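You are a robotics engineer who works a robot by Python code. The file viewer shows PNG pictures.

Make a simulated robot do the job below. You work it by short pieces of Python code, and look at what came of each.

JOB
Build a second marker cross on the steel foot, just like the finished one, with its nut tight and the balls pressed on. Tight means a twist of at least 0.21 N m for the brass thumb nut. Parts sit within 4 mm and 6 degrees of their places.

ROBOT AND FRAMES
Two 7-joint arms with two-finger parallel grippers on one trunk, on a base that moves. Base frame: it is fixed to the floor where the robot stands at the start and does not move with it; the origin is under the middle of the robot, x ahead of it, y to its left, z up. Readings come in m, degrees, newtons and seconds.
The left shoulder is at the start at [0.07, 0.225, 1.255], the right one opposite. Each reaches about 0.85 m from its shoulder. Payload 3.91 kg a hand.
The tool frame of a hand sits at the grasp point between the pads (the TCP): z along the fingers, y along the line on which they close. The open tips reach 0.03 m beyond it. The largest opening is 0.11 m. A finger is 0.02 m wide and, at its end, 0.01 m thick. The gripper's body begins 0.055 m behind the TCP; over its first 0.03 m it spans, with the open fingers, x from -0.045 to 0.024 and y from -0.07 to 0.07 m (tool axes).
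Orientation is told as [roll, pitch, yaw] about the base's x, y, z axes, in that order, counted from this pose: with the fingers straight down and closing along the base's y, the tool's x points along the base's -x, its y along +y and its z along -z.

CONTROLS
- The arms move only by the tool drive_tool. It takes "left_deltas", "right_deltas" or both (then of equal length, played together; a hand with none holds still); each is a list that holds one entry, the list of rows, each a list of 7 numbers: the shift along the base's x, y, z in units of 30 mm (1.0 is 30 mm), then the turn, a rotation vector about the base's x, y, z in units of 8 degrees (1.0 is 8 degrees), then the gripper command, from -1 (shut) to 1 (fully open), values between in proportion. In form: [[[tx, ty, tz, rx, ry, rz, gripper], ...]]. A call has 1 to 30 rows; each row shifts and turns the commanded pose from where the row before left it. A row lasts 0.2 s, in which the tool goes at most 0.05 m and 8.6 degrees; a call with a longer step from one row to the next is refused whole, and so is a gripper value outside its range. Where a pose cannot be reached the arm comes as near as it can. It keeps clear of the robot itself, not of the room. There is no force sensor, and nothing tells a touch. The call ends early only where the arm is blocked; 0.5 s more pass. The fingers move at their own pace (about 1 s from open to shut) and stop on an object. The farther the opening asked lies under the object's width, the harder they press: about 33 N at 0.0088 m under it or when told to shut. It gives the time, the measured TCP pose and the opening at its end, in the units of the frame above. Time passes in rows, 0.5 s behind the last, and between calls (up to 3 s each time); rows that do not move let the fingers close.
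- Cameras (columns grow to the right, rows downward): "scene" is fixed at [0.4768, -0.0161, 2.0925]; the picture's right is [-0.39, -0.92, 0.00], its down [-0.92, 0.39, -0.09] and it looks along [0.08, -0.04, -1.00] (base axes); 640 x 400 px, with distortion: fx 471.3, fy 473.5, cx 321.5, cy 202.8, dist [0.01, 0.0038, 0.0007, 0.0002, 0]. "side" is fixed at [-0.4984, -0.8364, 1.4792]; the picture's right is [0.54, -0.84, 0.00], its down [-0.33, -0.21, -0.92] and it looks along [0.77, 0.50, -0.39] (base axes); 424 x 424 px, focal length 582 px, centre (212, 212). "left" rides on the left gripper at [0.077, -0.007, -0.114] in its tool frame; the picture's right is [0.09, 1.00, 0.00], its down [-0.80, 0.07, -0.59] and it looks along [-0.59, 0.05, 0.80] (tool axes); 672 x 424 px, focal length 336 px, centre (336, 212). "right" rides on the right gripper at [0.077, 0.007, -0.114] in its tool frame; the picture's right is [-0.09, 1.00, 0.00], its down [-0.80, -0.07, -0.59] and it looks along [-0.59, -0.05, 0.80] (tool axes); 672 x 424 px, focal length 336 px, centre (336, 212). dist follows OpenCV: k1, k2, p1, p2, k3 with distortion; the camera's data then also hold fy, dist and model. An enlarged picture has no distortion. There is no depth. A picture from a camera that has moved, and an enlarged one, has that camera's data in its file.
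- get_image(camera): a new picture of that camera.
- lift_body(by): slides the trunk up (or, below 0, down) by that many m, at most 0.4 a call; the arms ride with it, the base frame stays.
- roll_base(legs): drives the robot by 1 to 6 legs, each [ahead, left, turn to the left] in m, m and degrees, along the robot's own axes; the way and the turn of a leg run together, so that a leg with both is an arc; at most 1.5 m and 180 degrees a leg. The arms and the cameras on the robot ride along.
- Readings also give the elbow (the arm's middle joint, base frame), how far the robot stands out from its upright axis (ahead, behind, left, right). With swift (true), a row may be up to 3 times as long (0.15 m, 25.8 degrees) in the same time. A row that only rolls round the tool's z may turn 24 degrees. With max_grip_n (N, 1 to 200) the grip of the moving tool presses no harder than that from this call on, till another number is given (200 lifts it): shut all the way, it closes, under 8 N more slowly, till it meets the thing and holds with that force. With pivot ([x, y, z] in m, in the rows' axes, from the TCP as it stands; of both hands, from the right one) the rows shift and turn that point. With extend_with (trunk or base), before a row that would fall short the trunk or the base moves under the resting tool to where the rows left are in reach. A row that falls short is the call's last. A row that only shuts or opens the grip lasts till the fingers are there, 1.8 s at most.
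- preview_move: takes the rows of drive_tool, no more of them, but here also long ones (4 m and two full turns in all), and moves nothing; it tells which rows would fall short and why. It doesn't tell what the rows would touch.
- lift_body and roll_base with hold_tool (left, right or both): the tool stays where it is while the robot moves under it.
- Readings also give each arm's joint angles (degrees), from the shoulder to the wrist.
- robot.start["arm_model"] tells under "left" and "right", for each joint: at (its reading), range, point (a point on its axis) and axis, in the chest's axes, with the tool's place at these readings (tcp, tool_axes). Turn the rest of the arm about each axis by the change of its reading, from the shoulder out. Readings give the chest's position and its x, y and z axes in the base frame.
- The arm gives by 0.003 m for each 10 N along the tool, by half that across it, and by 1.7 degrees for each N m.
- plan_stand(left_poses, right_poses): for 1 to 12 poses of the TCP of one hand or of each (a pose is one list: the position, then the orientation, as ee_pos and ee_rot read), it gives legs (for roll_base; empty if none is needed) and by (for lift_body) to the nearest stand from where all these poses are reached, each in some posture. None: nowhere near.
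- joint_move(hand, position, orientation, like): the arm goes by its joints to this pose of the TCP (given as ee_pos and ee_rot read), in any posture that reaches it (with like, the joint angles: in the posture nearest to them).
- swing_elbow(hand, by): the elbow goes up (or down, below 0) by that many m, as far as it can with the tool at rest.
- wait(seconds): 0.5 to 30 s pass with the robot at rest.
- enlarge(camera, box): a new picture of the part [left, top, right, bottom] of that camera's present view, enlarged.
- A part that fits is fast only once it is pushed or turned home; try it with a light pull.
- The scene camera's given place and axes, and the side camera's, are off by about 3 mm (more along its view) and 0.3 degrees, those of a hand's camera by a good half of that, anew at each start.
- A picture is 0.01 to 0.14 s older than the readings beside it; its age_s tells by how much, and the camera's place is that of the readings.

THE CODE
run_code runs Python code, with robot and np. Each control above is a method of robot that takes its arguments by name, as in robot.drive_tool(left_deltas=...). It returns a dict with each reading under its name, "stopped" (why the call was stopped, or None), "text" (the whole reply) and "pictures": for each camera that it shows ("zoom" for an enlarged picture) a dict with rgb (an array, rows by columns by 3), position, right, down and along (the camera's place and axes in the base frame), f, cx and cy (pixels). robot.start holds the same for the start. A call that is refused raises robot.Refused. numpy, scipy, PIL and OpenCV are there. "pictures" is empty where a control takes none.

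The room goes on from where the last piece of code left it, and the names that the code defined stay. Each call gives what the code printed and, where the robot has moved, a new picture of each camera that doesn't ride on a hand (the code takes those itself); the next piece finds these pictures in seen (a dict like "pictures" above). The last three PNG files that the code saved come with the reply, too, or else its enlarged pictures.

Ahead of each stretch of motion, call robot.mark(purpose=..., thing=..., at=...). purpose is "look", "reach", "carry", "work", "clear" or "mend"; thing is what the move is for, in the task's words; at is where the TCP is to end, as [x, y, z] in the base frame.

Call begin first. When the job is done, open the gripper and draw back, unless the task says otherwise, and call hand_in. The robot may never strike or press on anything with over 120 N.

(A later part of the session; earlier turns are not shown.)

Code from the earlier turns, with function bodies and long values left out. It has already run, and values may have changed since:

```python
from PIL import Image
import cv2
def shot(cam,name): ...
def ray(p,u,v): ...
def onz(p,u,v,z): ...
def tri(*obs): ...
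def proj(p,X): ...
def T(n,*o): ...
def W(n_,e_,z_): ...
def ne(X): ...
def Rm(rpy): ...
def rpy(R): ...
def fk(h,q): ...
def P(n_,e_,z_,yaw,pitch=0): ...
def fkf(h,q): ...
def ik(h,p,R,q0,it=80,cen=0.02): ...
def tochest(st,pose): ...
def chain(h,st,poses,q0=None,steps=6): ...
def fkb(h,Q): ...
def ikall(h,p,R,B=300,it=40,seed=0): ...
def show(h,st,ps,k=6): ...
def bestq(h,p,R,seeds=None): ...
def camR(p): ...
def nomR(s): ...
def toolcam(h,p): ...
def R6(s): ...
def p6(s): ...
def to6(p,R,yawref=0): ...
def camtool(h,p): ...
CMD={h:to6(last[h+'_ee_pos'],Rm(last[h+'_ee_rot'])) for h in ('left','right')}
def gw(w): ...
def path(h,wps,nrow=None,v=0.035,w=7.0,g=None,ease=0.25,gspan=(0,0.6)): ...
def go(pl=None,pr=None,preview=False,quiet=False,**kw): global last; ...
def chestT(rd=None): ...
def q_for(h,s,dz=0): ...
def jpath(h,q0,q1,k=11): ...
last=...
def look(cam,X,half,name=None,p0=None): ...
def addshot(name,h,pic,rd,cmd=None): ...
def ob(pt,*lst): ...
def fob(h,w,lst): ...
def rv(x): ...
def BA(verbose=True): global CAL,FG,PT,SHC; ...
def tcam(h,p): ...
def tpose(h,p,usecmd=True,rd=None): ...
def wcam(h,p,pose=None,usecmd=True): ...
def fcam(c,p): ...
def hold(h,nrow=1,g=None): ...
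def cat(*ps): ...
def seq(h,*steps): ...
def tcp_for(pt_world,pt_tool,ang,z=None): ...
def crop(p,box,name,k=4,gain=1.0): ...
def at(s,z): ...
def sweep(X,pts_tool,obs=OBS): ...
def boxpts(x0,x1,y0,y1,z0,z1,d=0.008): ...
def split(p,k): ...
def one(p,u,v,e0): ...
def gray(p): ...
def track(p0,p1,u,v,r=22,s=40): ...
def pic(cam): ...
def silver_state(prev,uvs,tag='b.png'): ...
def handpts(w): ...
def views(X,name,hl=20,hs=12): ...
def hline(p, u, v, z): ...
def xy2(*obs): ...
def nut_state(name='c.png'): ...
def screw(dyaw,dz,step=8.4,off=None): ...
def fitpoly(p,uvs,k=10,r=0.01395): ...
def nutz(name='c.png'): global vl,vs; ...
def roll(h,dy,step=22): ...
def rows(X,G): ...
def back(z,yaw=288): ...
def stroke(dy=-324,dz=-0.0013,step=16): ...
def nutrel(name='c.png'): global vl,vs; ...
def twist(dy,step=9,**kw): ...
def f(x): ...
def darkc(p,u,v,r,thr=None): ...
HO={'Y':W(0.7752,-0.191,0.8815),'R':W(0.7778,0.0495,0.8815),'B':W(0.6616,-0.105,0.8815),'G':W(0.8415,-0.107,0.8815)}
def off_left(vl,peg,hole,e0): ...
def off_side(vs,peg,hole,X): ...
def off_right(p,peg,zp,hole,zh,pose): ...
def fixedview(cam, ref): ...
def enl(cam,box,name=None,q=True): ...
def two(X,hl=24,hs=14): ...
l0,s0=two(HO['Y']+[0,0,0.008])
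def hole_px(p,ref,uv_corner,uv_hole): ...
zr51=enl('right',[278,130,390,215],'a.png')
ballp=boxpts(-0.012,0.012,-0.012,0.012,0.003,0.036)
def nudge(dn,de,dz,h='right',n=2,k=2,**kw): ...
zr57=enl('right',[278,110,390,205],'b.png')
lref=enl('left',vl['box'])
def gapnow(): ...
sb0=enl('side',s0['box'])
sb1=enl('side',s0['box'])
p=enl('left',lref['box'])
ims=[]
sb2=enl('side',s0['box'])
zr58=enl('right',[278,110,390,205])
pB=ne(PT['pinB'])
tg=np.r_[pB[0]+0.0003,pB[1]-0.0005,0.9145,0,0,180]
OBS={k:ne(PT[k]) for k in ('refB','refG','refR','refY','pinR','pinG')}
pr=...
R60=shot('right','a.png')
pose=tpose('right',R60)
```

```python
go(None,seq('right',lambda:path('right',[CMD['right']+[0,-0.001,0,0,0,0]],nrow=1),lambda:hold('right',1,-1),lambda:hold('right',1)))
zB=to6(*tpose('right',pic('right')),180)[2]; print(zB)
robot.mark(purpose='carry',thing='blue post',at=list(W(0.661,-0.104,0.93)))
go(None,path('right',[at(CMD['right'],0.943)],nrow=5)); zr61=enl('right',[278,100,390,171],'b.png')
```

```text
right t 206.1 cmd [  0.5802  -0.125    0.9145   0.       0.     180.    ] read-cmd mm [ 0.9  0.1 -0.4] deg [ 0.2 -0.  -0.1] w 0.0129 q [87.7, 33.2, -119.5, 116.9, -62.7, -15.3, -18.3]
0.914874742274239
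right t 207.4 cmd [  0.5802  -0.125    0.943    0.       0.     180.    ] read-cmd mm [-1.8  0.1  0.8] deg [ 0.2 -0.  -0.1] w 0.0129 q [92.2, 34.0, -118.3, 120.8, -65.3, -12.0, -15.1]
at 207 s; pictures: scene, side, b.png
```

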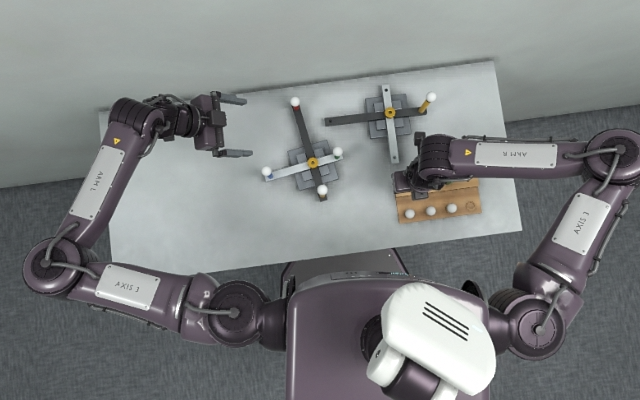

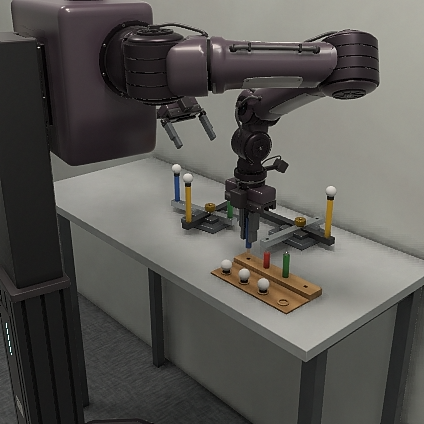

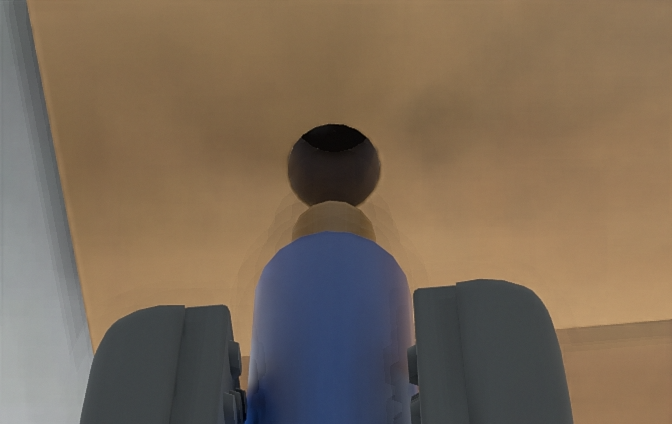

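```python
tc=tcam('right',zr61); zs_=zB-0.8655
print([onz(tc,*uv,z) for uv,z in [((331,231),zs_),((333,201),zs_+0.013),((292,239),zs_+0.013),((376,239),zs_+0.013)]])
px=onz(tc,331,231,zs_)[0]-0.0069
tg=np.array([0.6613-px+0.0003,-0.1049,0.9472,0,0,180]); print(tg)
pr=seq('right',lambda:path('right',[[0.60,-0.12,0.956,0,0,180],[0.648,-0.108,0.956,0,0,180],tg],nrow=8,ease=0.45),lambda:hold('right',2))
go(None,pr); zr62=enl('right',[278,100,390,171],'b.png'); pose=tpose('right',zr62); print(to6(*pose,180))
HO['B']=W(0.6613,-0.1043,0.8815)
vl,vs=views(HO['B']+[0,0,0.008],'c.png',24,14)
```

```text
[array([0.0059, 0.0004, 0.0494]), array([0.0031, 0.0003, 0.0624]), array([-0.0003, -0.0039,  0.0624]), array([-0.001 ,  0.0039,  0.0624])]
[  0.6626  -0.1049   0.9472   0.       0.     180.    ]
right t 209.5 cmd [  0.6626  -0.1049   0.9472   0.       0.     180.    ] read-cmd mm [1.6 2.6 0.6] deg [ 0.1 -0.  -0.1] w 0.0129 q [92.2, 25.6, -114.7, 103.5, -66.2, -3.7, -22.0]
[  0.6635  -0.1032   0.9478   0.061   -0.0212 179.9554]
at 210 s; pictures: scene, side, b.png, c.png
```

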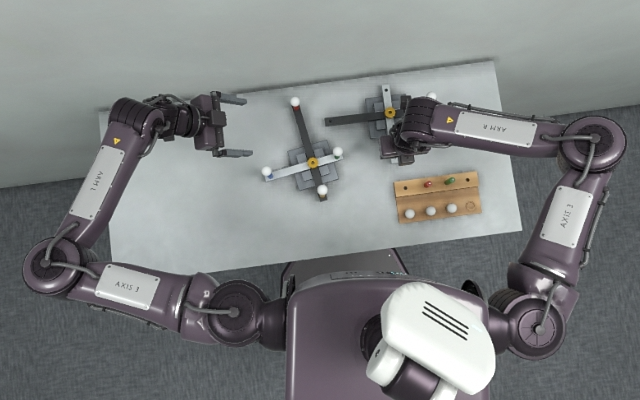

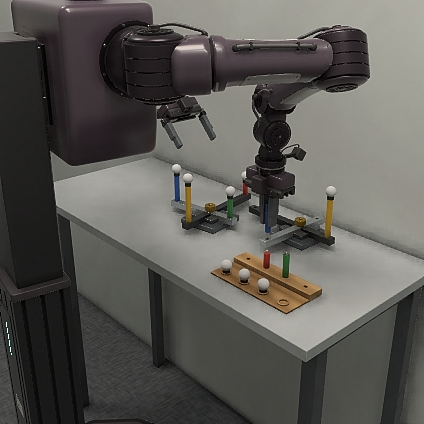

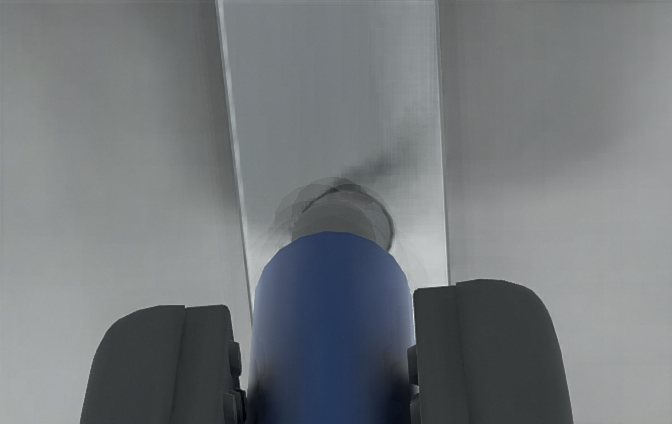

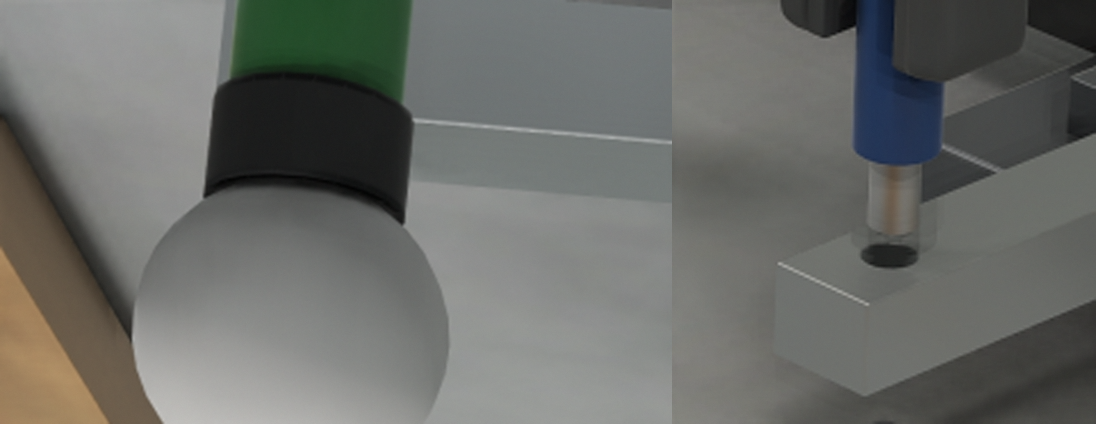

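```python
off_side(vs,(222,222),(217,256),HO['B']); off_right(zr62,(334,240),zs_+0.013,(345.5,233),0.8815,pose)
def zat(vs,uv,X):
    o,d=ray(vs,*uv); k=((X-o)[:2]@d[:2])/(d[:2]@d[:2]); return (o+k*d)[2]
print('shoulder above bar',zat(vs,(226,149),HO['B'])-zat(vs,(217,256),HO['B']))
```

```text
side: hole-peg along [-0.67  0.74] 0.57 mm
right: hole-peg [-1.15 -0.99 -3.93]
shoulder above bar 0.018302837629177837
at 210 s; pictures: none, as the robot has not moved
```

```python
sbox=vs['box']
nudge(-1.4,-0.8,-2.5,k=1)
zr63=enl('right',[278,100,390,171]); vs=fcam('side',enl('side',sbox)); Image.fromarray(np.hstack([zr63['rgb'],vs['rgb']])).save('b.png')
```

```text
right t 210.3 cmd [  0.6612  -0.1057   0.9447   0.       0.     180.    ] read-cmd mm [0.6 2.1 1.4] deg [ 0.2 -0.  -0.1] w 0.0129 q [91.9, 25.8, -114.9, 103.8, -66.0, -4.1, -22.0]
at 210 s; pictures: scene, side, b.png
```

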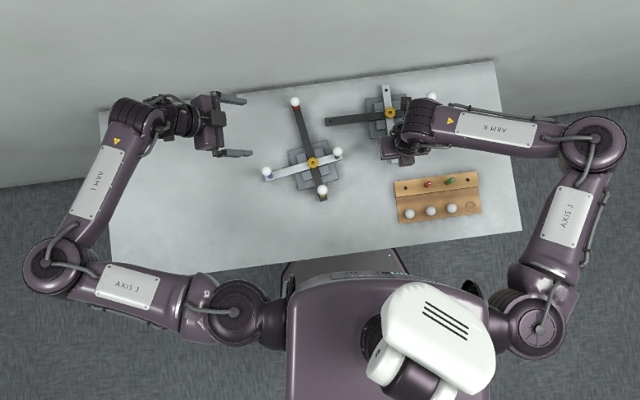

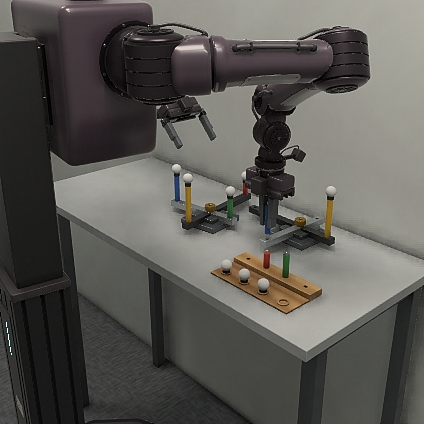

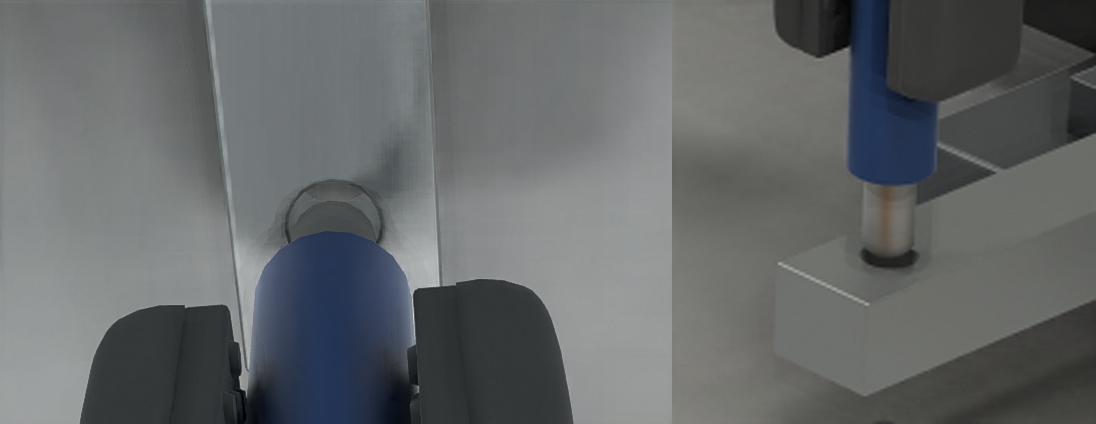

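```python
nudge(0.65,-0.05,0,n=1,k=1)
zr64=enl('right',[278,100,390,171]); vs=fcam('side',enl('side',sbox)); Image.fromarray(np.hstack([zr64['rgb'],vs['rgb']])).save('b.png')
```

```text
right t 210.8 cmd [  0.6618  -0.1057   0.9447   0.       0.     180.    ] read-cmd mm [0.  1.9 1.5] deg [ 0.2 -0.  -0.1] w 0.0129 q [91.9, 25.8, -114.9, 103.8, -66.0, -4.1, -22.0]
at 211 s; pictures: scene, side, b.png
```

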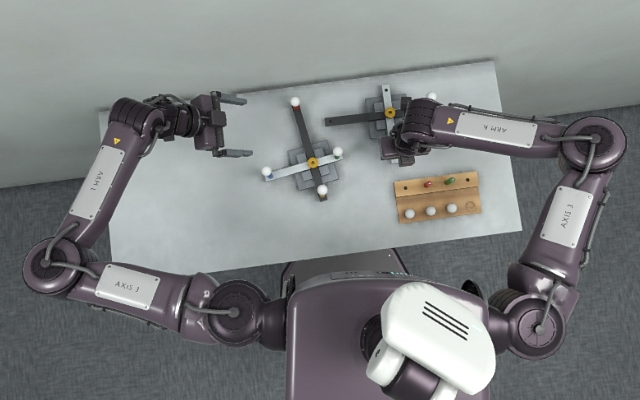

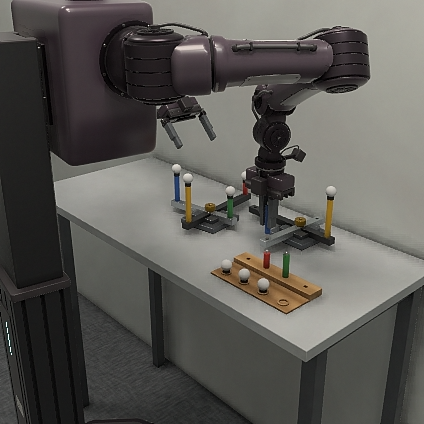

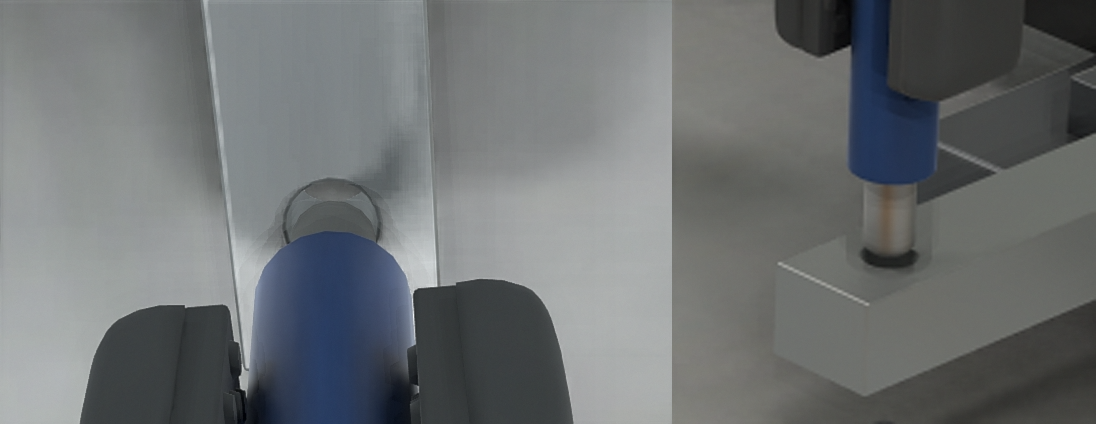

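```python
nudge(0.55,0,0,n=1,k=2)
zr64=enl('right',[278,100,390,171]); vs=fcam('side',enl('side',sbox)); Image.fromarray(np.hstack([zr64['rgb'],vs['rgb']])).save('b.png')
```

```text
right t 211.5 cmd [  0.6624  -0.1057   0.9447   0.       0.     180.    ] read-cmd mm [-0.7  0.7  1.6] deg [ 0.1 -0.  -0.1] w 0.0129 q [91.9, 25.8, -114.9, 103.6, -66.0, -4.0, -22.2]
at 212 s; pictures: scene, side, b.png
```

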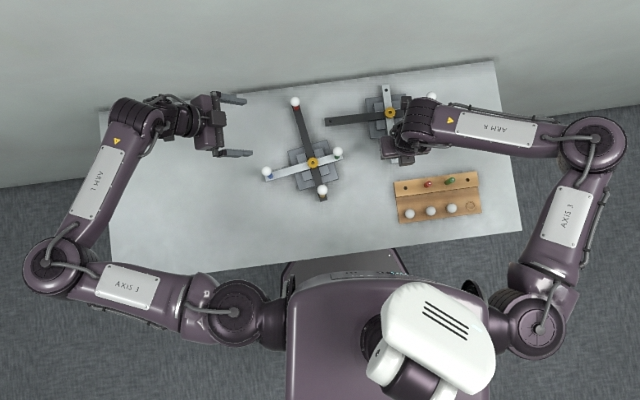

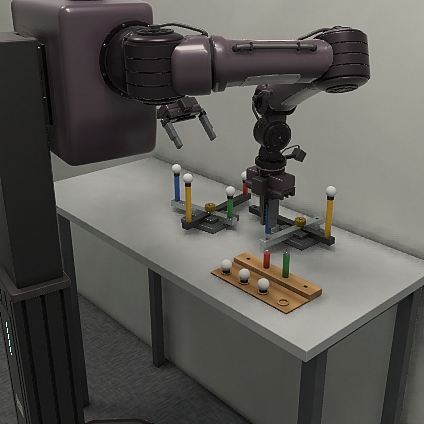

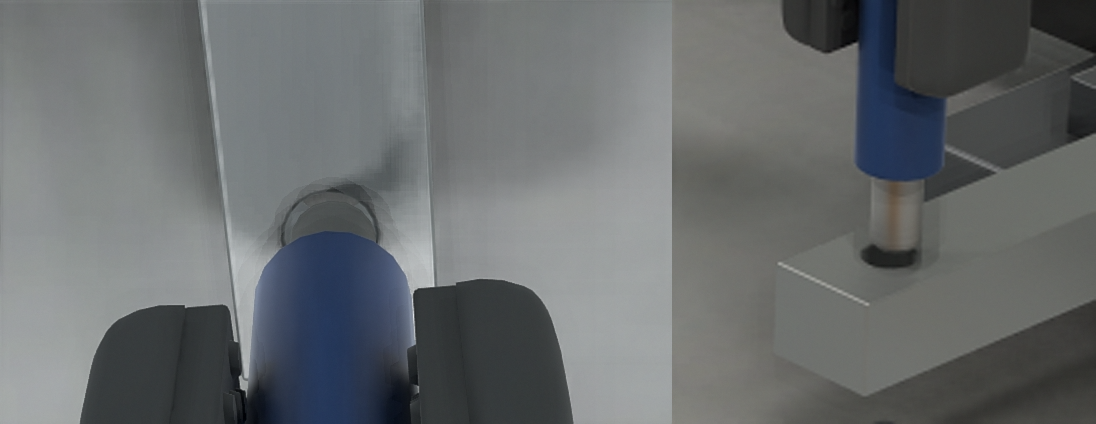

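```python
robot.mark(purpose='carry',thing='blue post',at=list(p6(at(CMD['right'],0.929))))
nudge(-0.3,0.15,-4,n=4,k=1)
zr65=enl('right',[278,100,390,171]); vs=fcam('side',enl('side',sbox)); Image.fromarray(np.hstack([zr65['rgb'],vs['rgb']])).save('b.png')
```

```text
right t 212.6 cmd [  0.6621  -0.1056   0.9407   0.       0.     180.    ] read-cmd mm [0.2 0.4 1.7] deg [ 0.3 -0.  -0.1] w 0.0129 q [91.4, 25.9, -115.1, 103.4, -65.5, -4.4, -22.5]
at 213 s; pictures: scene, side, b.png
```

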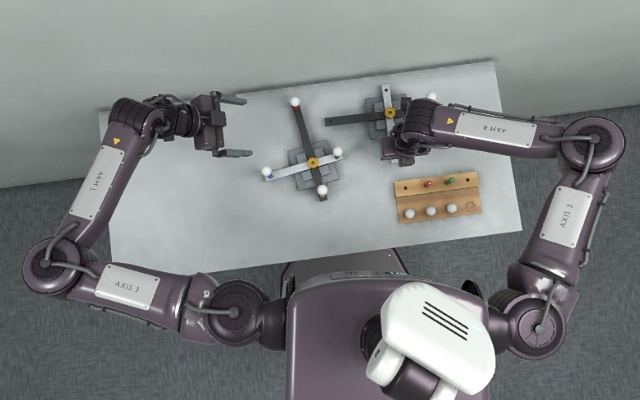

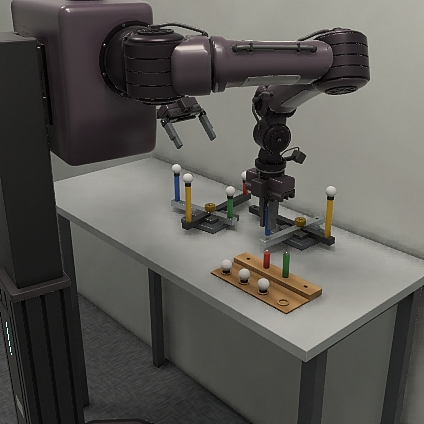

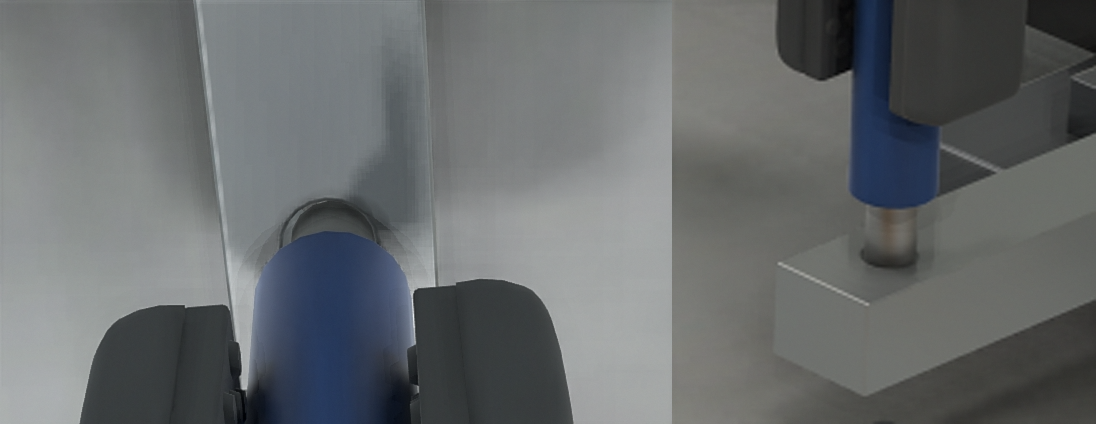

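```python
nudge(0,0.2,-12.6,n=5,k=1)
vs=fcam('side',enl('side',sbox)); sB_seat=vs; Image.fromarray(vs['rgb']).save('c.png')
u,v,c_=track(fcam('side',enl('side',sbox)),vs,222,255); 
zr66=enl('right',[278,100,390,171]); s=to6(*tpose('right',zr66,False),180); print(s, 'shoulder z',s[2]-zs_)
assert s[2]-zs_<0.8825
robot.mark(purpose='clear',thing='blue post',at=list(p6(CMD['right'])))
go(None,hold('right',1,gw(0.04)))
b1=ne(PT['ball1']); tg=np.r_[b1[0]+0.0005,b1[1]-0.0008,0.912,0,0,180]
OBS['Bpost']=np.array([0.6613,-0.1043,0.954]); OBS.pop('pinB')
pr=seq('right',lambda:path('right',[[0.625,-0.107,0.936,0,0,180],[0.55,-0.122,0.932,0,0,180],tg],nrow=9,ease=0.4),lambda:hold('right',1))
sweep(pr[0],handpts(0.04),OBS); go(None,pr,preview=True)
robot.mark(purpose='reach',thing='ball',at=list(p6(at(tg,0.889))))
go(None,pr); zr67=enl('right',[278,110,390,181],'b.png'); pose=tpose('right',zr67); print(to6(*pose,180))
```

```text
right t 214.0 cmd [  0.6621  -0.1054   0.9281   0.       0.     180.    ] read-cmd mm [-1.1  1.3  2.8] deg [ 0.2 -0.  -0.1] w 0.0129 q [90.1, 25.2, -115.8, 102.1, -64.5, -5.3, -23.1]
[  0.661   -0.1038   0.9311   0.158   -0.0221 179.9516] shoulder z 0.881752975205992
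right t 214.8 cmd [  0.6621  -0.1054   0.9281   0.       0.     180.    ] read-cmd mm [-0.5  1.   2.1] deg [-0.   0.1  0. ] w 0.04 q [90.1, 25.1, -115.8, 101.9, -64.6, -5.2, -23.1]
clear {'refB': 0.246, 'refG': 0.073, 'refR': 0.211, 'refY': 0.119, 'pinR': 0.011, 'pinG': 0.06, 'Yball': 0.061, 'Bpost': 0.006} n max 0.762
right_deltas 10 max step 0.029499642022245278 0.0
every row is in reach
right t 217.1 cmd [  0.5124  -0.1249   0.912    0.       0.     180.    ] read-cmd mm [-0.1  0.7  1.6] deg [-0.  0.  0.] w 0.04 q [85.7, 35.3, -122.7, 127.4, -62.6, -23.6, -11.5]
[  0.512   -0.1244   0.913    0.0056   0.0416 180.0281]
at 217 s; pictures: scene, side, c.png, b.png
```

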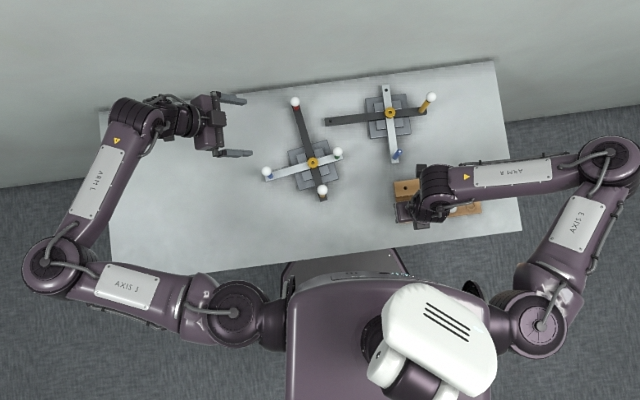

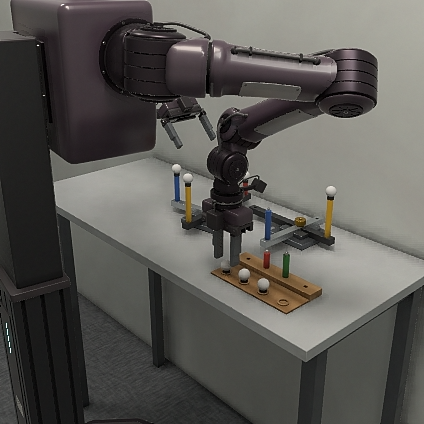

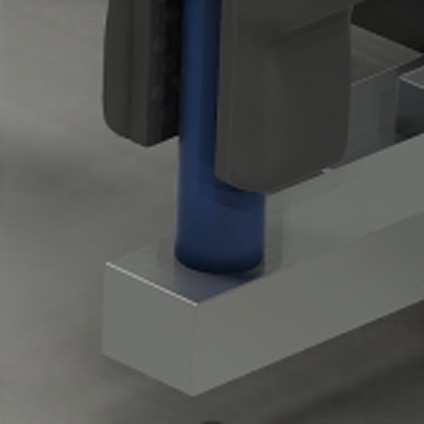

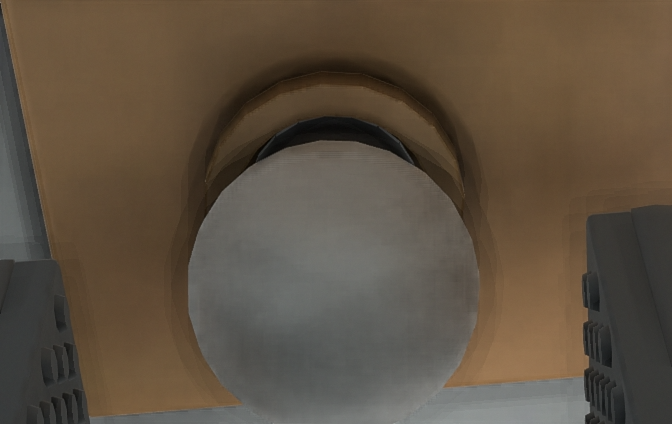

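```python
def pick_ball(p,pose,uv,yaw=None):
    wc=wcam('right',p,pose=pose); bc=onz(wc,*uv,0.874); dw=ne(bc-pose[0]); print('ball',ne(bc),'offset',(dw[:2]*1000).round(1))
    tg=CMD['right']+[dw[0],dw[1],0,0,0,0]; tg[2]=0.8886
    go(None,seq('right',lambda:path('right',[tg],nrow=4),lambda:hold('right',1),lambda:hold('right',1,-1),lambda:hold('right',1)))
    q=enl('right',[278,130,390,215],'a.png'); z=tpose('right',q)[0][2]; u,v,c_=track(zr51,q,330,130,r=45,s=30)
    bt=onz(tcam('right',q),332+u-330,270+v-130,z-0.874); print('grasp z',z,'ball in tool',bt,c_); return bt
BT=pick_ball(zr67,pose,(334,288))
assert last['right_gripper_width']>0.02
tg=np.array([0.6618-BT[0],-0.1053,0.982+BT[2],0,0,180]); print(tg)
robot.mark(purpose='carry',thing='ball',at=list(p6(tg)))
pr=seq('right',lambda:path('right',[at(CMD['right'],0.91),[0.55,-0.12,0.975,0,0,180],[0.635,-0.108,1.01,0,0,180],tg],nrow=14,ease=0.35),lambda:hold('right',2))
sweep(pr[0],np.vstack([handpts(0.024),ballp]),OBS)
go(None,pr); zr68=enl('right',[278,110,390,205],'b.png'); pose=tpose('right',zr68); print(to6(*pose,180))
PB=W(0.6613,-0.1043,0.962); vl,vs=views(PB,'c.png',24,14)
```

```text
ball [ 0.5119 -0.1245  0.874 ] offset [-0.  -0.1]
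right t 219.0 cmd [  0.5123  -0.125    0.8886   0.       0.     180.    ] read-cmd mm [-0.9  0.8  1.2] deg [-0.1  0.2  0. ] w 0.0232 q [82.4, 34.4, -124.3, 123.8, -59.7, -25.8, -14.5]
grasp z 0.8898092659972017 ball in tool [ 0.0005 -0.      0.0158] 0.9848449230194092
[  0.6613  -0.1053   0.9978   0.       0.     180.    ]
clear {'refB': 0.257, 'refG': 0.111, 'refR': 0.235, 'refY': 0.132, 'pinR': 0.038, 'pinG': 0.049, 'Yball': 0.095, 'Bpost': -0.003} n max 0.761
right t 222.3 cmd [  0.6613  -0.1053   0.9978   0.       0.     180.    ] read-cmd mm [ 0.1 -0.3  2.6] deg [-0.2  0.2  0.1] w 0.0232 q [100.4, 26.5, -114.8, 108.4, -68.1, 2.5, -18.4]
[  0.6608  -0.1047   0.9994  -0.0934   0.1474 180.0206]
at 222 s; pictures: scene, side, a.png, b.png, c.png
```

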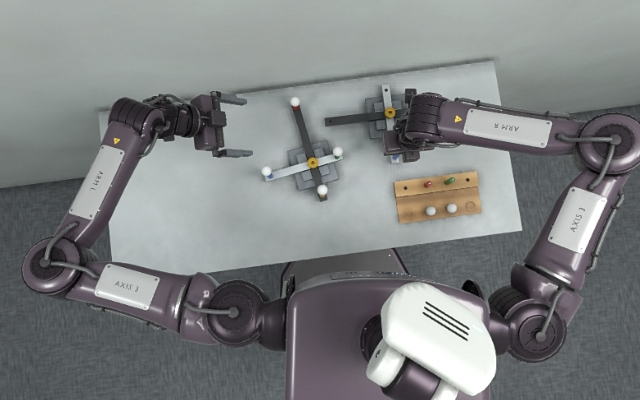

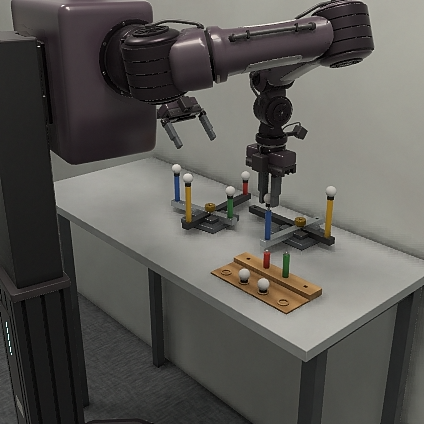

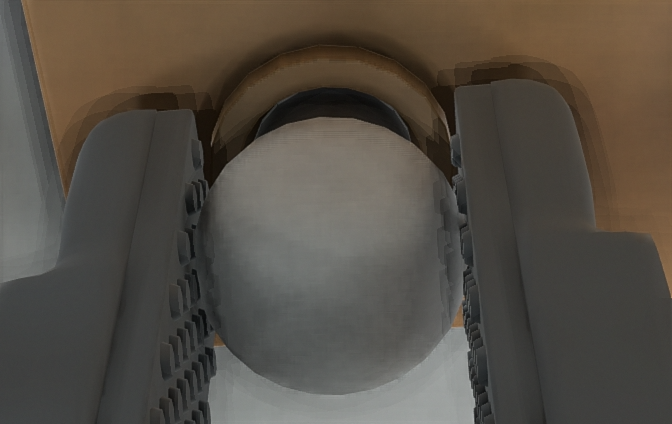

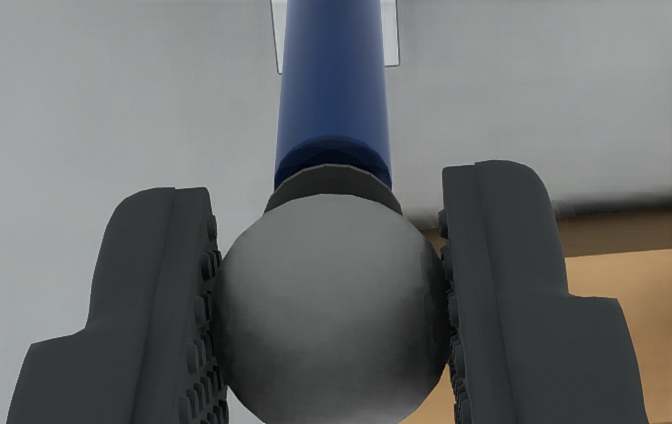

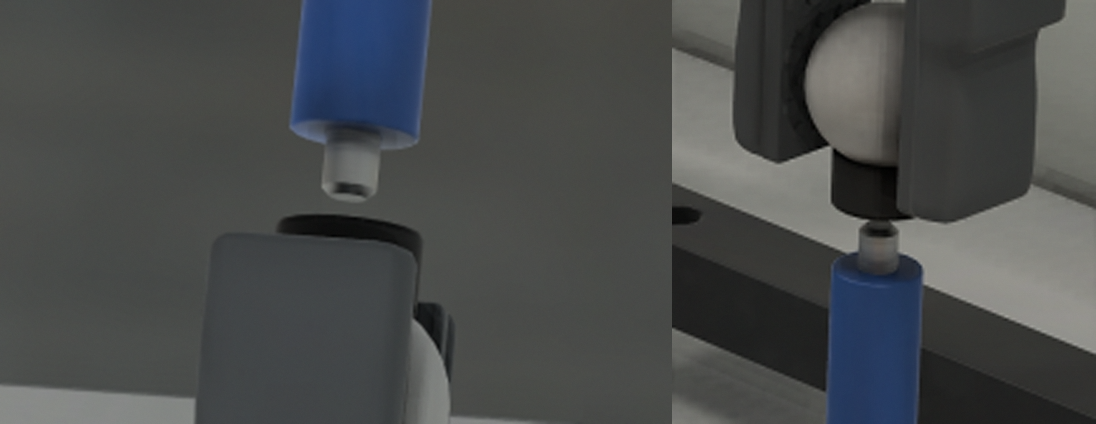

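```python
off_left(vl,(350,230),(349,196),-0.1043)
lbox,sbox2=vl['box'],vs['box']; zh=CMD['right'][2]
robot.mark(purpose='work',thing='ball',at=list(p6(at(CMD['right'],zh-0.012))))
t0=CMD['right']+[-0.0003,0.0001,0,0,0,0]
go(None,seq('right',lambda:path('right',[at(t0,zh-0.002)],nrow=2),lambda:path('right',[at(t0,zh-0.009)],nrow=6,ease=0.1),lambda:hold('right',1)))
l1=enl('left',lbox); s1=enl('side',sbox2); Image.fromarray(np.hstack([l1['rgb'],s1['rgb']])).save('c.png'); zr69=enl('right',[278,110,390,205],'b.png')
```

```text
left: hole-peg n -0.47 mm, gap 3.8 mm [ 0.6627 -0.1043  0.9602]
right t 224.2 cmd [  0.661   -0.1052   0.9888   0.       0.     180.    ] read-cmd mm [0.2 0.5 2.7] deg [-0.2  0.2  0.1] w 0.0232 q [99.2, 26.1, -115.3, 107.7, -67.3, 1.5, -18.7]
at 224 s; pictures: scene, side, c.png, b.png
```

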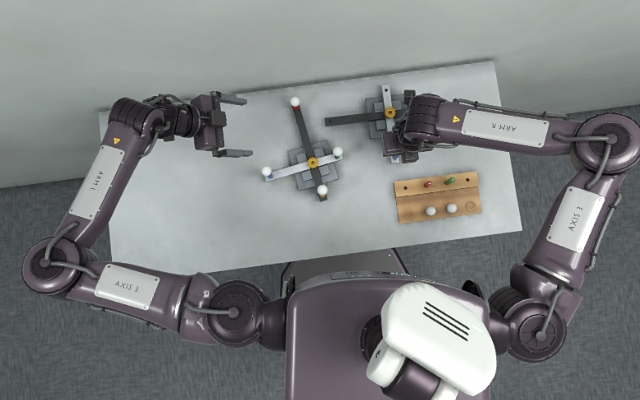

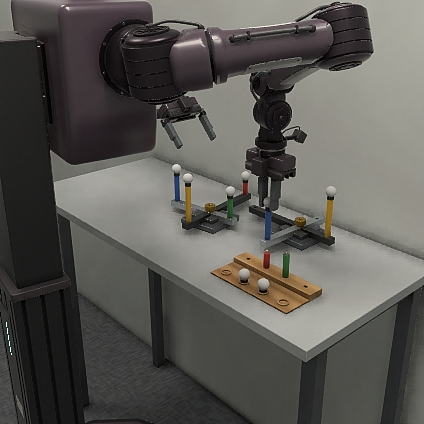

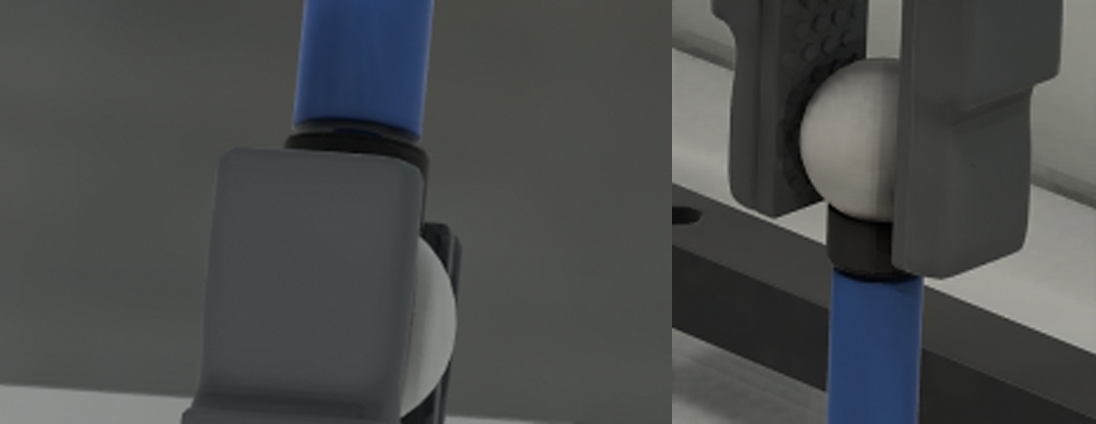

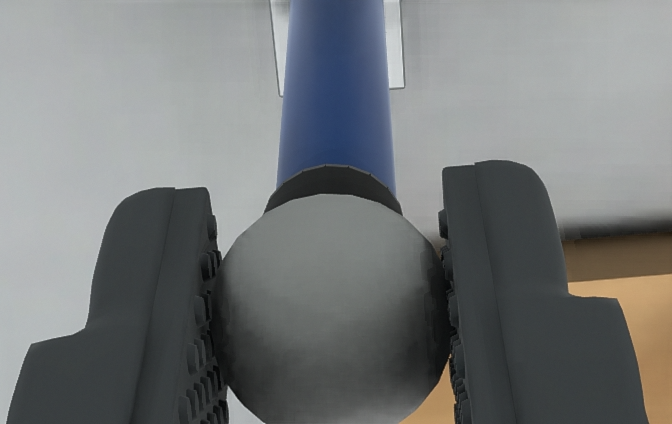

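```python
def press_pull(zseat,press,lbox,sbase,pull=0.003,lsl=slice(150,574)):
    c0=CMD['right']
    go(None,seq('right',lambda:path('right',[at(c0,zseat-press)],nrow=4,ease=0.2),lambda:hold('right',2)))
    la=enl('left',lbox); sa=enl(*sbase); print('pressed',to6(*tpose('right',pic('right'),False),c0[5]))
    go(None,seq('right',lambda:path('right',[at(c0,zseat+pull)],nrow=3),lambda:hold('right',1)))
    lb=enl('left',lbox); sb=enl(*sbase)
    cut=lambda p:p['rgb'] if p['rgb'].shape[1]==424 else p['rgb'][:,124:548]
    Image.fromarray(np.vstack([np.hstack([la['rgb'][:,lsl],lb['rgb'][:,lsl]]),np.hstack([cut(sa),cut(sb)])])).save('a.png')
press_pull(0.9869,0.0034,lbox,('side',sbox))
```

```text
right t 225.5 cmd [  0.661   -0.1052   0.9835   0.       0.     180.    ] read-cmd mm [-0.7  1.8  5.4] deg [-0.1  0.1  0.1] w 0.0232 q [99.0, 26.2, -115.4, 107.6, -67.1, 1.4, -19.0]
pressed [  0.66    -0.1036   0.9894  -0.0299   0.1264 180.0823]
right t 226.5 cmd [  0.661   -0.1052   0.9899   0.       0.     180.    ] read-cmd mm [-1.6  1.1  2.3] deg [0.1 0.1 0.1] w 0.0232 q [99.4, 26.3, -115.1, 108.1, -67.6, 1.6, -18.6]
at 227 s; pictures: scene, side, a.png
```

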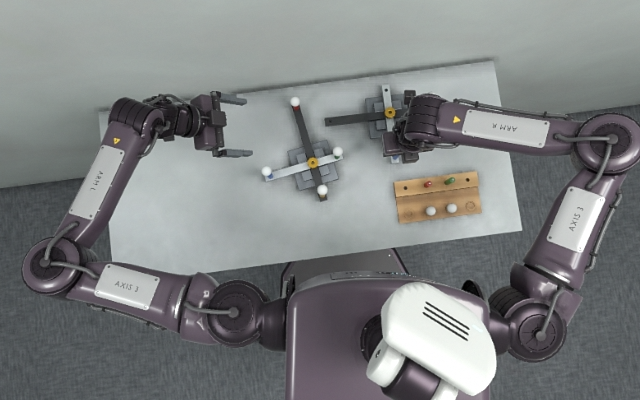

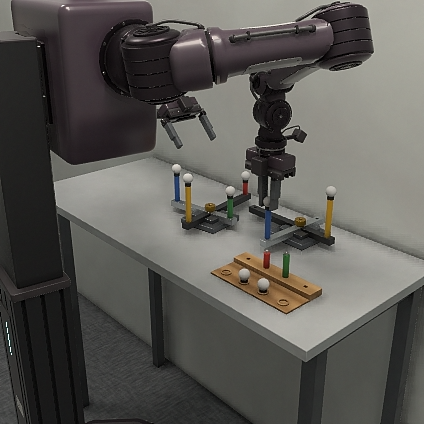

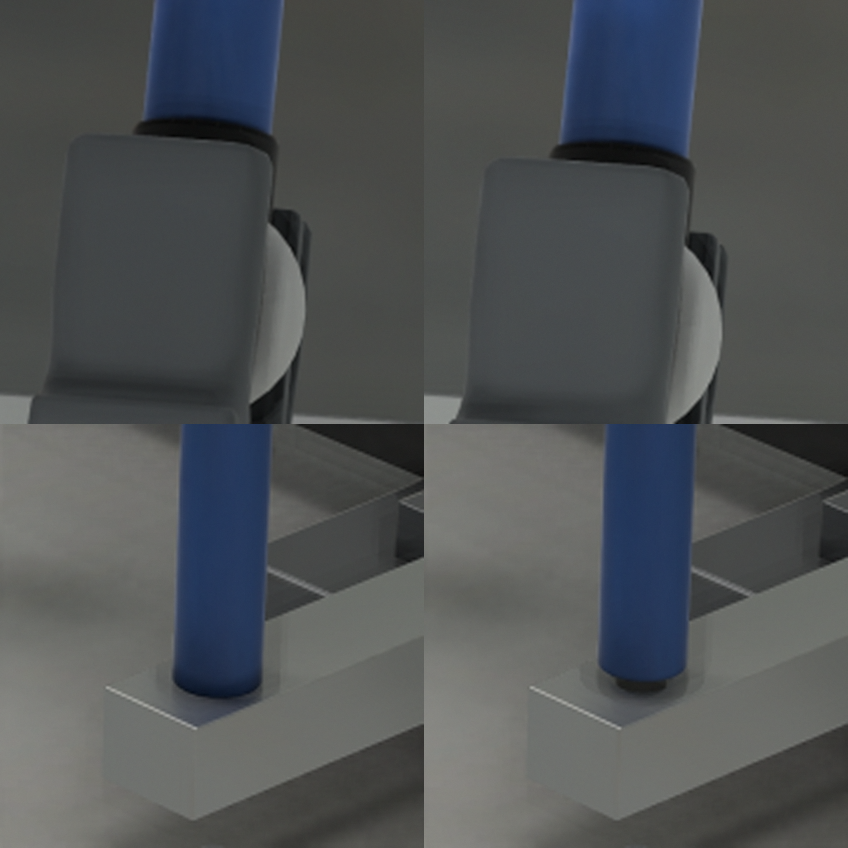

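```python
robot.mark(purpose='clear',thing='ball',at=list(p6(at(CMD['right'],0.9864))))
go(None,seq('right',lambda:path('right',[at(CMD['right'],0.9862)],nrow=2),lambda:hold('right',1),lambda:hold('right',1,gw(0.042))))
pR=ne(PT['pinR']); tg=np.r_[pR[0]+0.0003,pR[1]-0.001,0.9062,0,0,180]
OBS.pop('Bpost'); OBS['Bball']=np.array([0.6613,-0.1043,0.973]); OBS['pinR']=pR-[0,0,0.005]
pr=seq('right',lambda:path('right',[[0.632,-0.107,0.986,0,0,180],[0.598,-0.155,0.965,0,0,180],[0.582,-0.178,0.938,0,0,180],tg],nrow=11,ease=0.35,g=gw(0.034),gspan=(0.35,0.6)),lambda:hold('right',2))
sweep(pr[0],handpts(0.038),OBS); go(None,pr,preview=True)
robot.mark(purpose='reach',thing='red post',at=list(p6(tg)))
go(None,pr); R70=shot('right','a.png'); zr70=enl('right',[278,110,390,181],'b.png'); pose=tpose('right',R70); print(to6(*pose,180))
```

```text
right t 227.8 cmd [  0.661   -0.1052   0.9862   0.       0.     180.    ] read-cmd mm [-0.8  0.8  0.9] deg [-0.1  0.   0. ] w 0.0421 q [98.8, 26.1, -115.4, 107.7, -67.2, 1.1, -18.7]
clear {'refB': 0.254, 'refG': 0.103, 'refR': 0.23, 'refY': 0.126, 'pinR': 0.006, 'pinG': 0.007, 'Yball': 0.083, 'Bball': 0.005} n max 0.761
right_deltas 13 max step 0.025415647639742668 0.0
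every row is in reach
right t 230.5 cmd [  0.5804  -0.1794   0.9062   0.       0.     180.    ] read-cmd mm [-1.3  0.3  2.4] deg [0.3 0.1 0.2] w 0.0344 q [91.7, 41.9, -125.9, 117.8, -57.7, -14.2, -27.5]
[  0.5799  -0.1788   0.9082   0.1384   0.1112 180.0602]
at 231 s; pictures: scene, side, a.png, b.png
```

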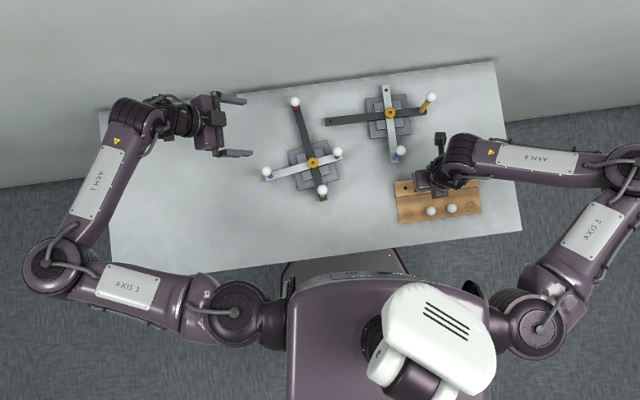

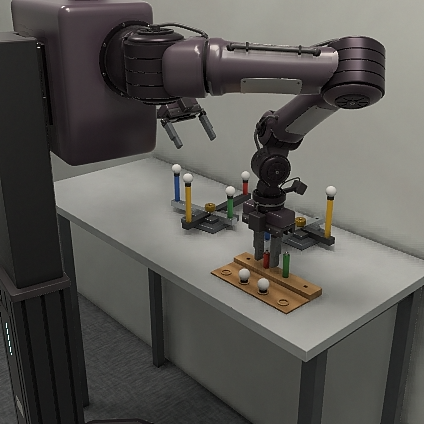

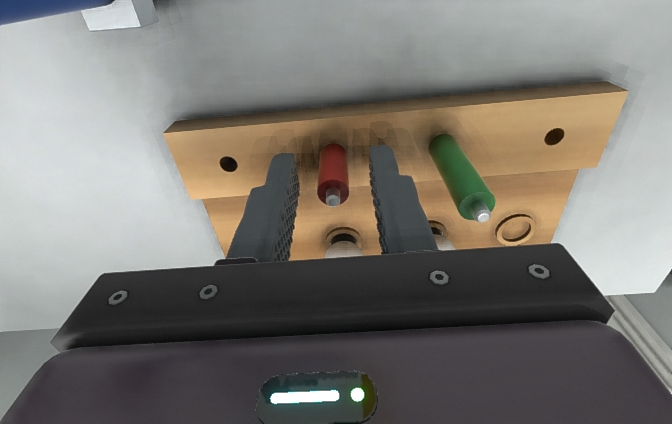

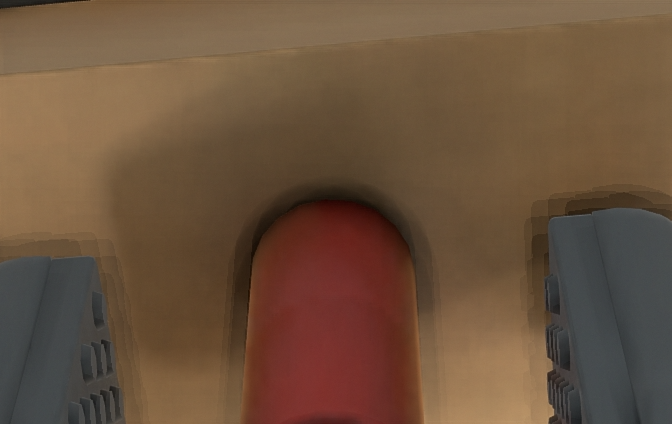

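```python
go(None,seq('right',lambda:path('right',[CMD['right']-[0,0,0.0015,0,0,0]],nrow=1),lambda:hold('right',1,-1),lambda:hold('right',1)))
zR=to6(*tpose('right',pic('right'),False),180)[2]; print(zR); zs_=zR-0.8655
HO['R']=W(0.7778,0.0491,0.8815)
robot.mark(purpose='carry',thing='red post',at=list(HO['R']+[0,0,zs_]))
go(None,path('right',[at(CMD['right'],0.934)],nrow=5)); zr71=enl('right',[278,110,390,181],'b.png')
OBS.pop('pinR')
postp=boxpts(-0.007,0.007,-0.007,0.007,0.0,zs_+0.014)
tg=np.array([0.7785,0.0483,0.8815+0.003+0.014+zs_-0.001,0,0,180])
pr=seq('right',lambda:path('right',[[0.61,-0.175,0.965,0,0,180],[0.69,-0.155,0.98,0,0,180],[0.735,-0.085,0.98,0,0,180],[0.768,0.02,0.96,0,0,180],tg],nrow=16,ease=0.35),lambda:hold('right',2))
sweep(pr[0],np.vstack([handpts(0.014),postp]),OBS); o=go(None,pr,preview=True)
```

```text
right t 231.4 cmd [  0.5804  -0.1794   0.9047   0.       0.     180.    ] read-cmd mm [-1.4  0.2  2.2] deg [0.2 0.2 0.2] w 0.0126 q [91.5, 41.8, -126.0, 117.5, -57.6, -14.2, -27.6]
0.9072745031234446
right t 232.8 cmd [  0.5804  -0.1794   0.934    0.       0.     180.    ] read-cmd mm [-1.2  1.   1.9] deg [0.2 0.2 0.2] w 0.0126 q [94.9, 43.3, -123.9, 121.1, -61.4, -11.9, -25.3]
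clear {'refB': 0.121, 'refG': 0.053, 'refR': 0.051, 'refY': 0.121, 'pinG': 0.019, 'Yball': 0.036, 'Bball': 0.019} n max 0.879
right_deltas 18 max step 0.03629004483709733 0.0
every row is in reach
at 233 s; pictures: scene, side, b.png
```

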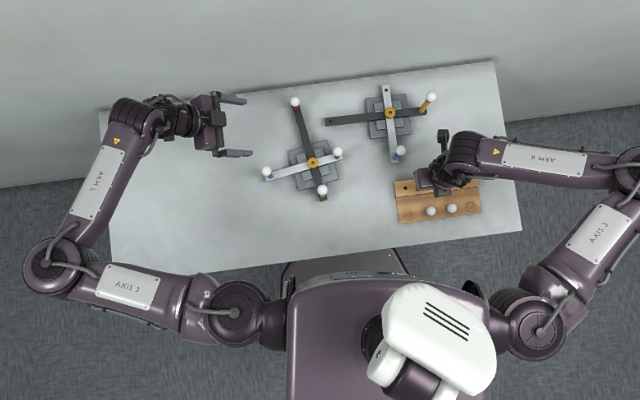

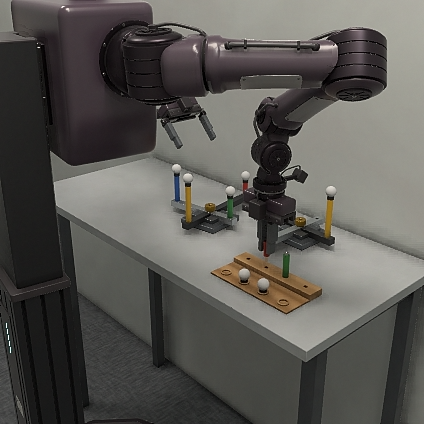

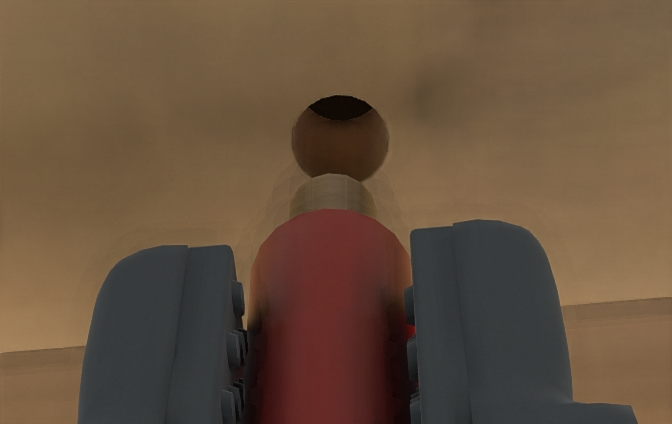

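```python
tc=tcam('right',zr71)
print([onz(tc,*uv,z) for uv,z in [((331,208),zs_),((331,174),zs_+0.013),((289,213),zs_+0.013),((376,213),zs_+0.013)]])
go(None,pr); zr72=enl('right',[278,110,390,181],'b.png'); pose=tpose('right',zr72); print(to6(*pose,180))
vl,vs=views(HO['R']+[0,0,0.008],'c.png',32,14)
```

```text
[array([0.006 , 0.0004, 0.0418]), array([0.0033, 0.0001, 0.0548]), array([-0.0002, -0.004 ,  0.0548]), array([-0.0009,  0.0038,  0.0548])]
right t 236.5 cmd [  0.7785   0.0483   0.9393   0.       0.     180.    ] read-cmd mm [ 0.  -0.6  1.4] deg [-0.  -0.1 -0.3] w 0.0126 q [87.7, -12.0, -115.9, 54.5, -67.4, 12.3, -28.9]
[  0.7787   0.0484   0.9407   0.039   -0.0473 179.7782]
at 237 s; pictures: scene, side, b.png, c.png
```

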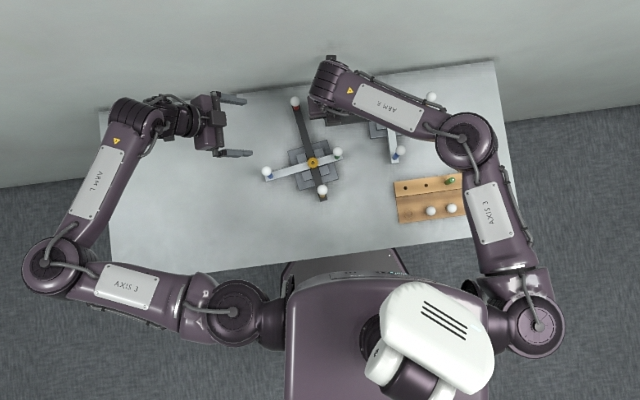

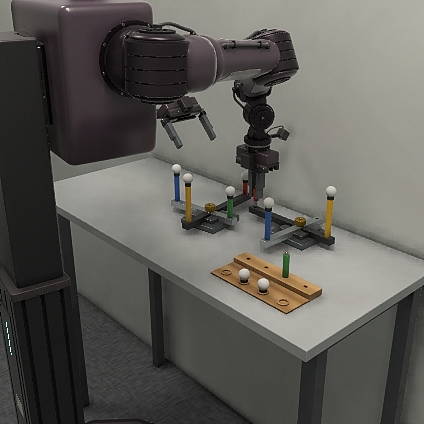

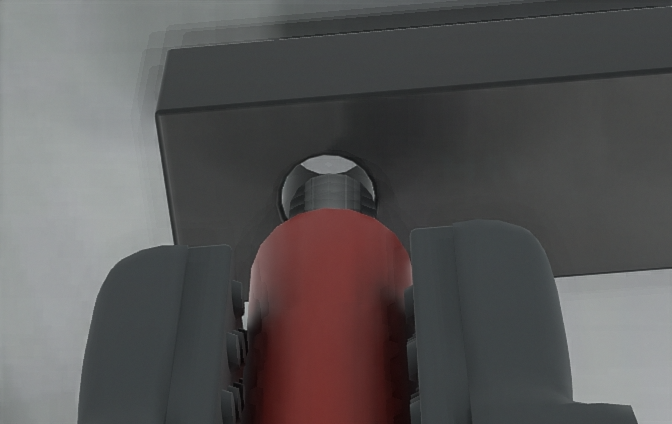

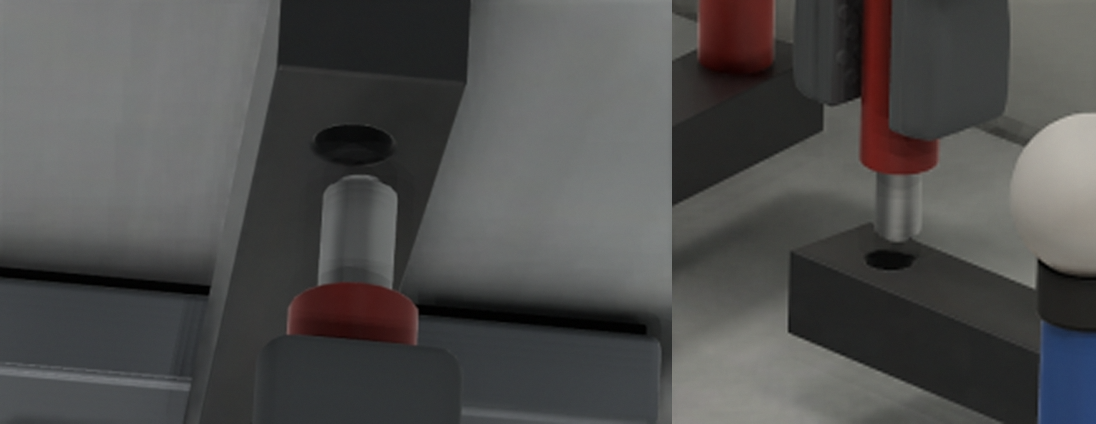

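```python
off_left(vl,(360,198),(354,145),0.0491); off_side(vs,(226.5,230),(217,259),HO['R']); off_right(zr72,(332.5,214),zs_+0.013,(328.5,201),0.8815,pose)
lbox,sbox=vl['box'],vs['box']
def snap(box=[278,110,390,181]):
    global vl,vs
    p=enl('right',box); vl=wcam('left',enl('left',lbox)); vs=fcam('side',enl('side',sbox))
    Image.fromarray(p['rgb']).save('b.png'); Image.fromarray(np.hstack([vl['rgb'],vs['rgb']])).save('c.png'); return p
nudge(-0.6,0.55,-3.3,n=3,k=1); zr73=snap()
```

```text
left: hole-peg n -0.96 mm, gap 6.0 mm [0.7791 0.0491 0.882 ]
side: hole-peg along [-0.69  0.72] 1.51 mm
right: hole-peg [-0.72  0.46 -4.4 ]
right t 237.4 cmd [  0.7779   0.0489   0.936    0.       0.     180.    ] read-cmd mm [0.9 1.  0.9] deg [-0.  -0.1 -0.3] w 0.0126 q [87.3, -12.2, -116.0, 54.2, -67.1, 12.2, -28.9]
at 237 s; pictures: scene, side, b.png, c.png
```

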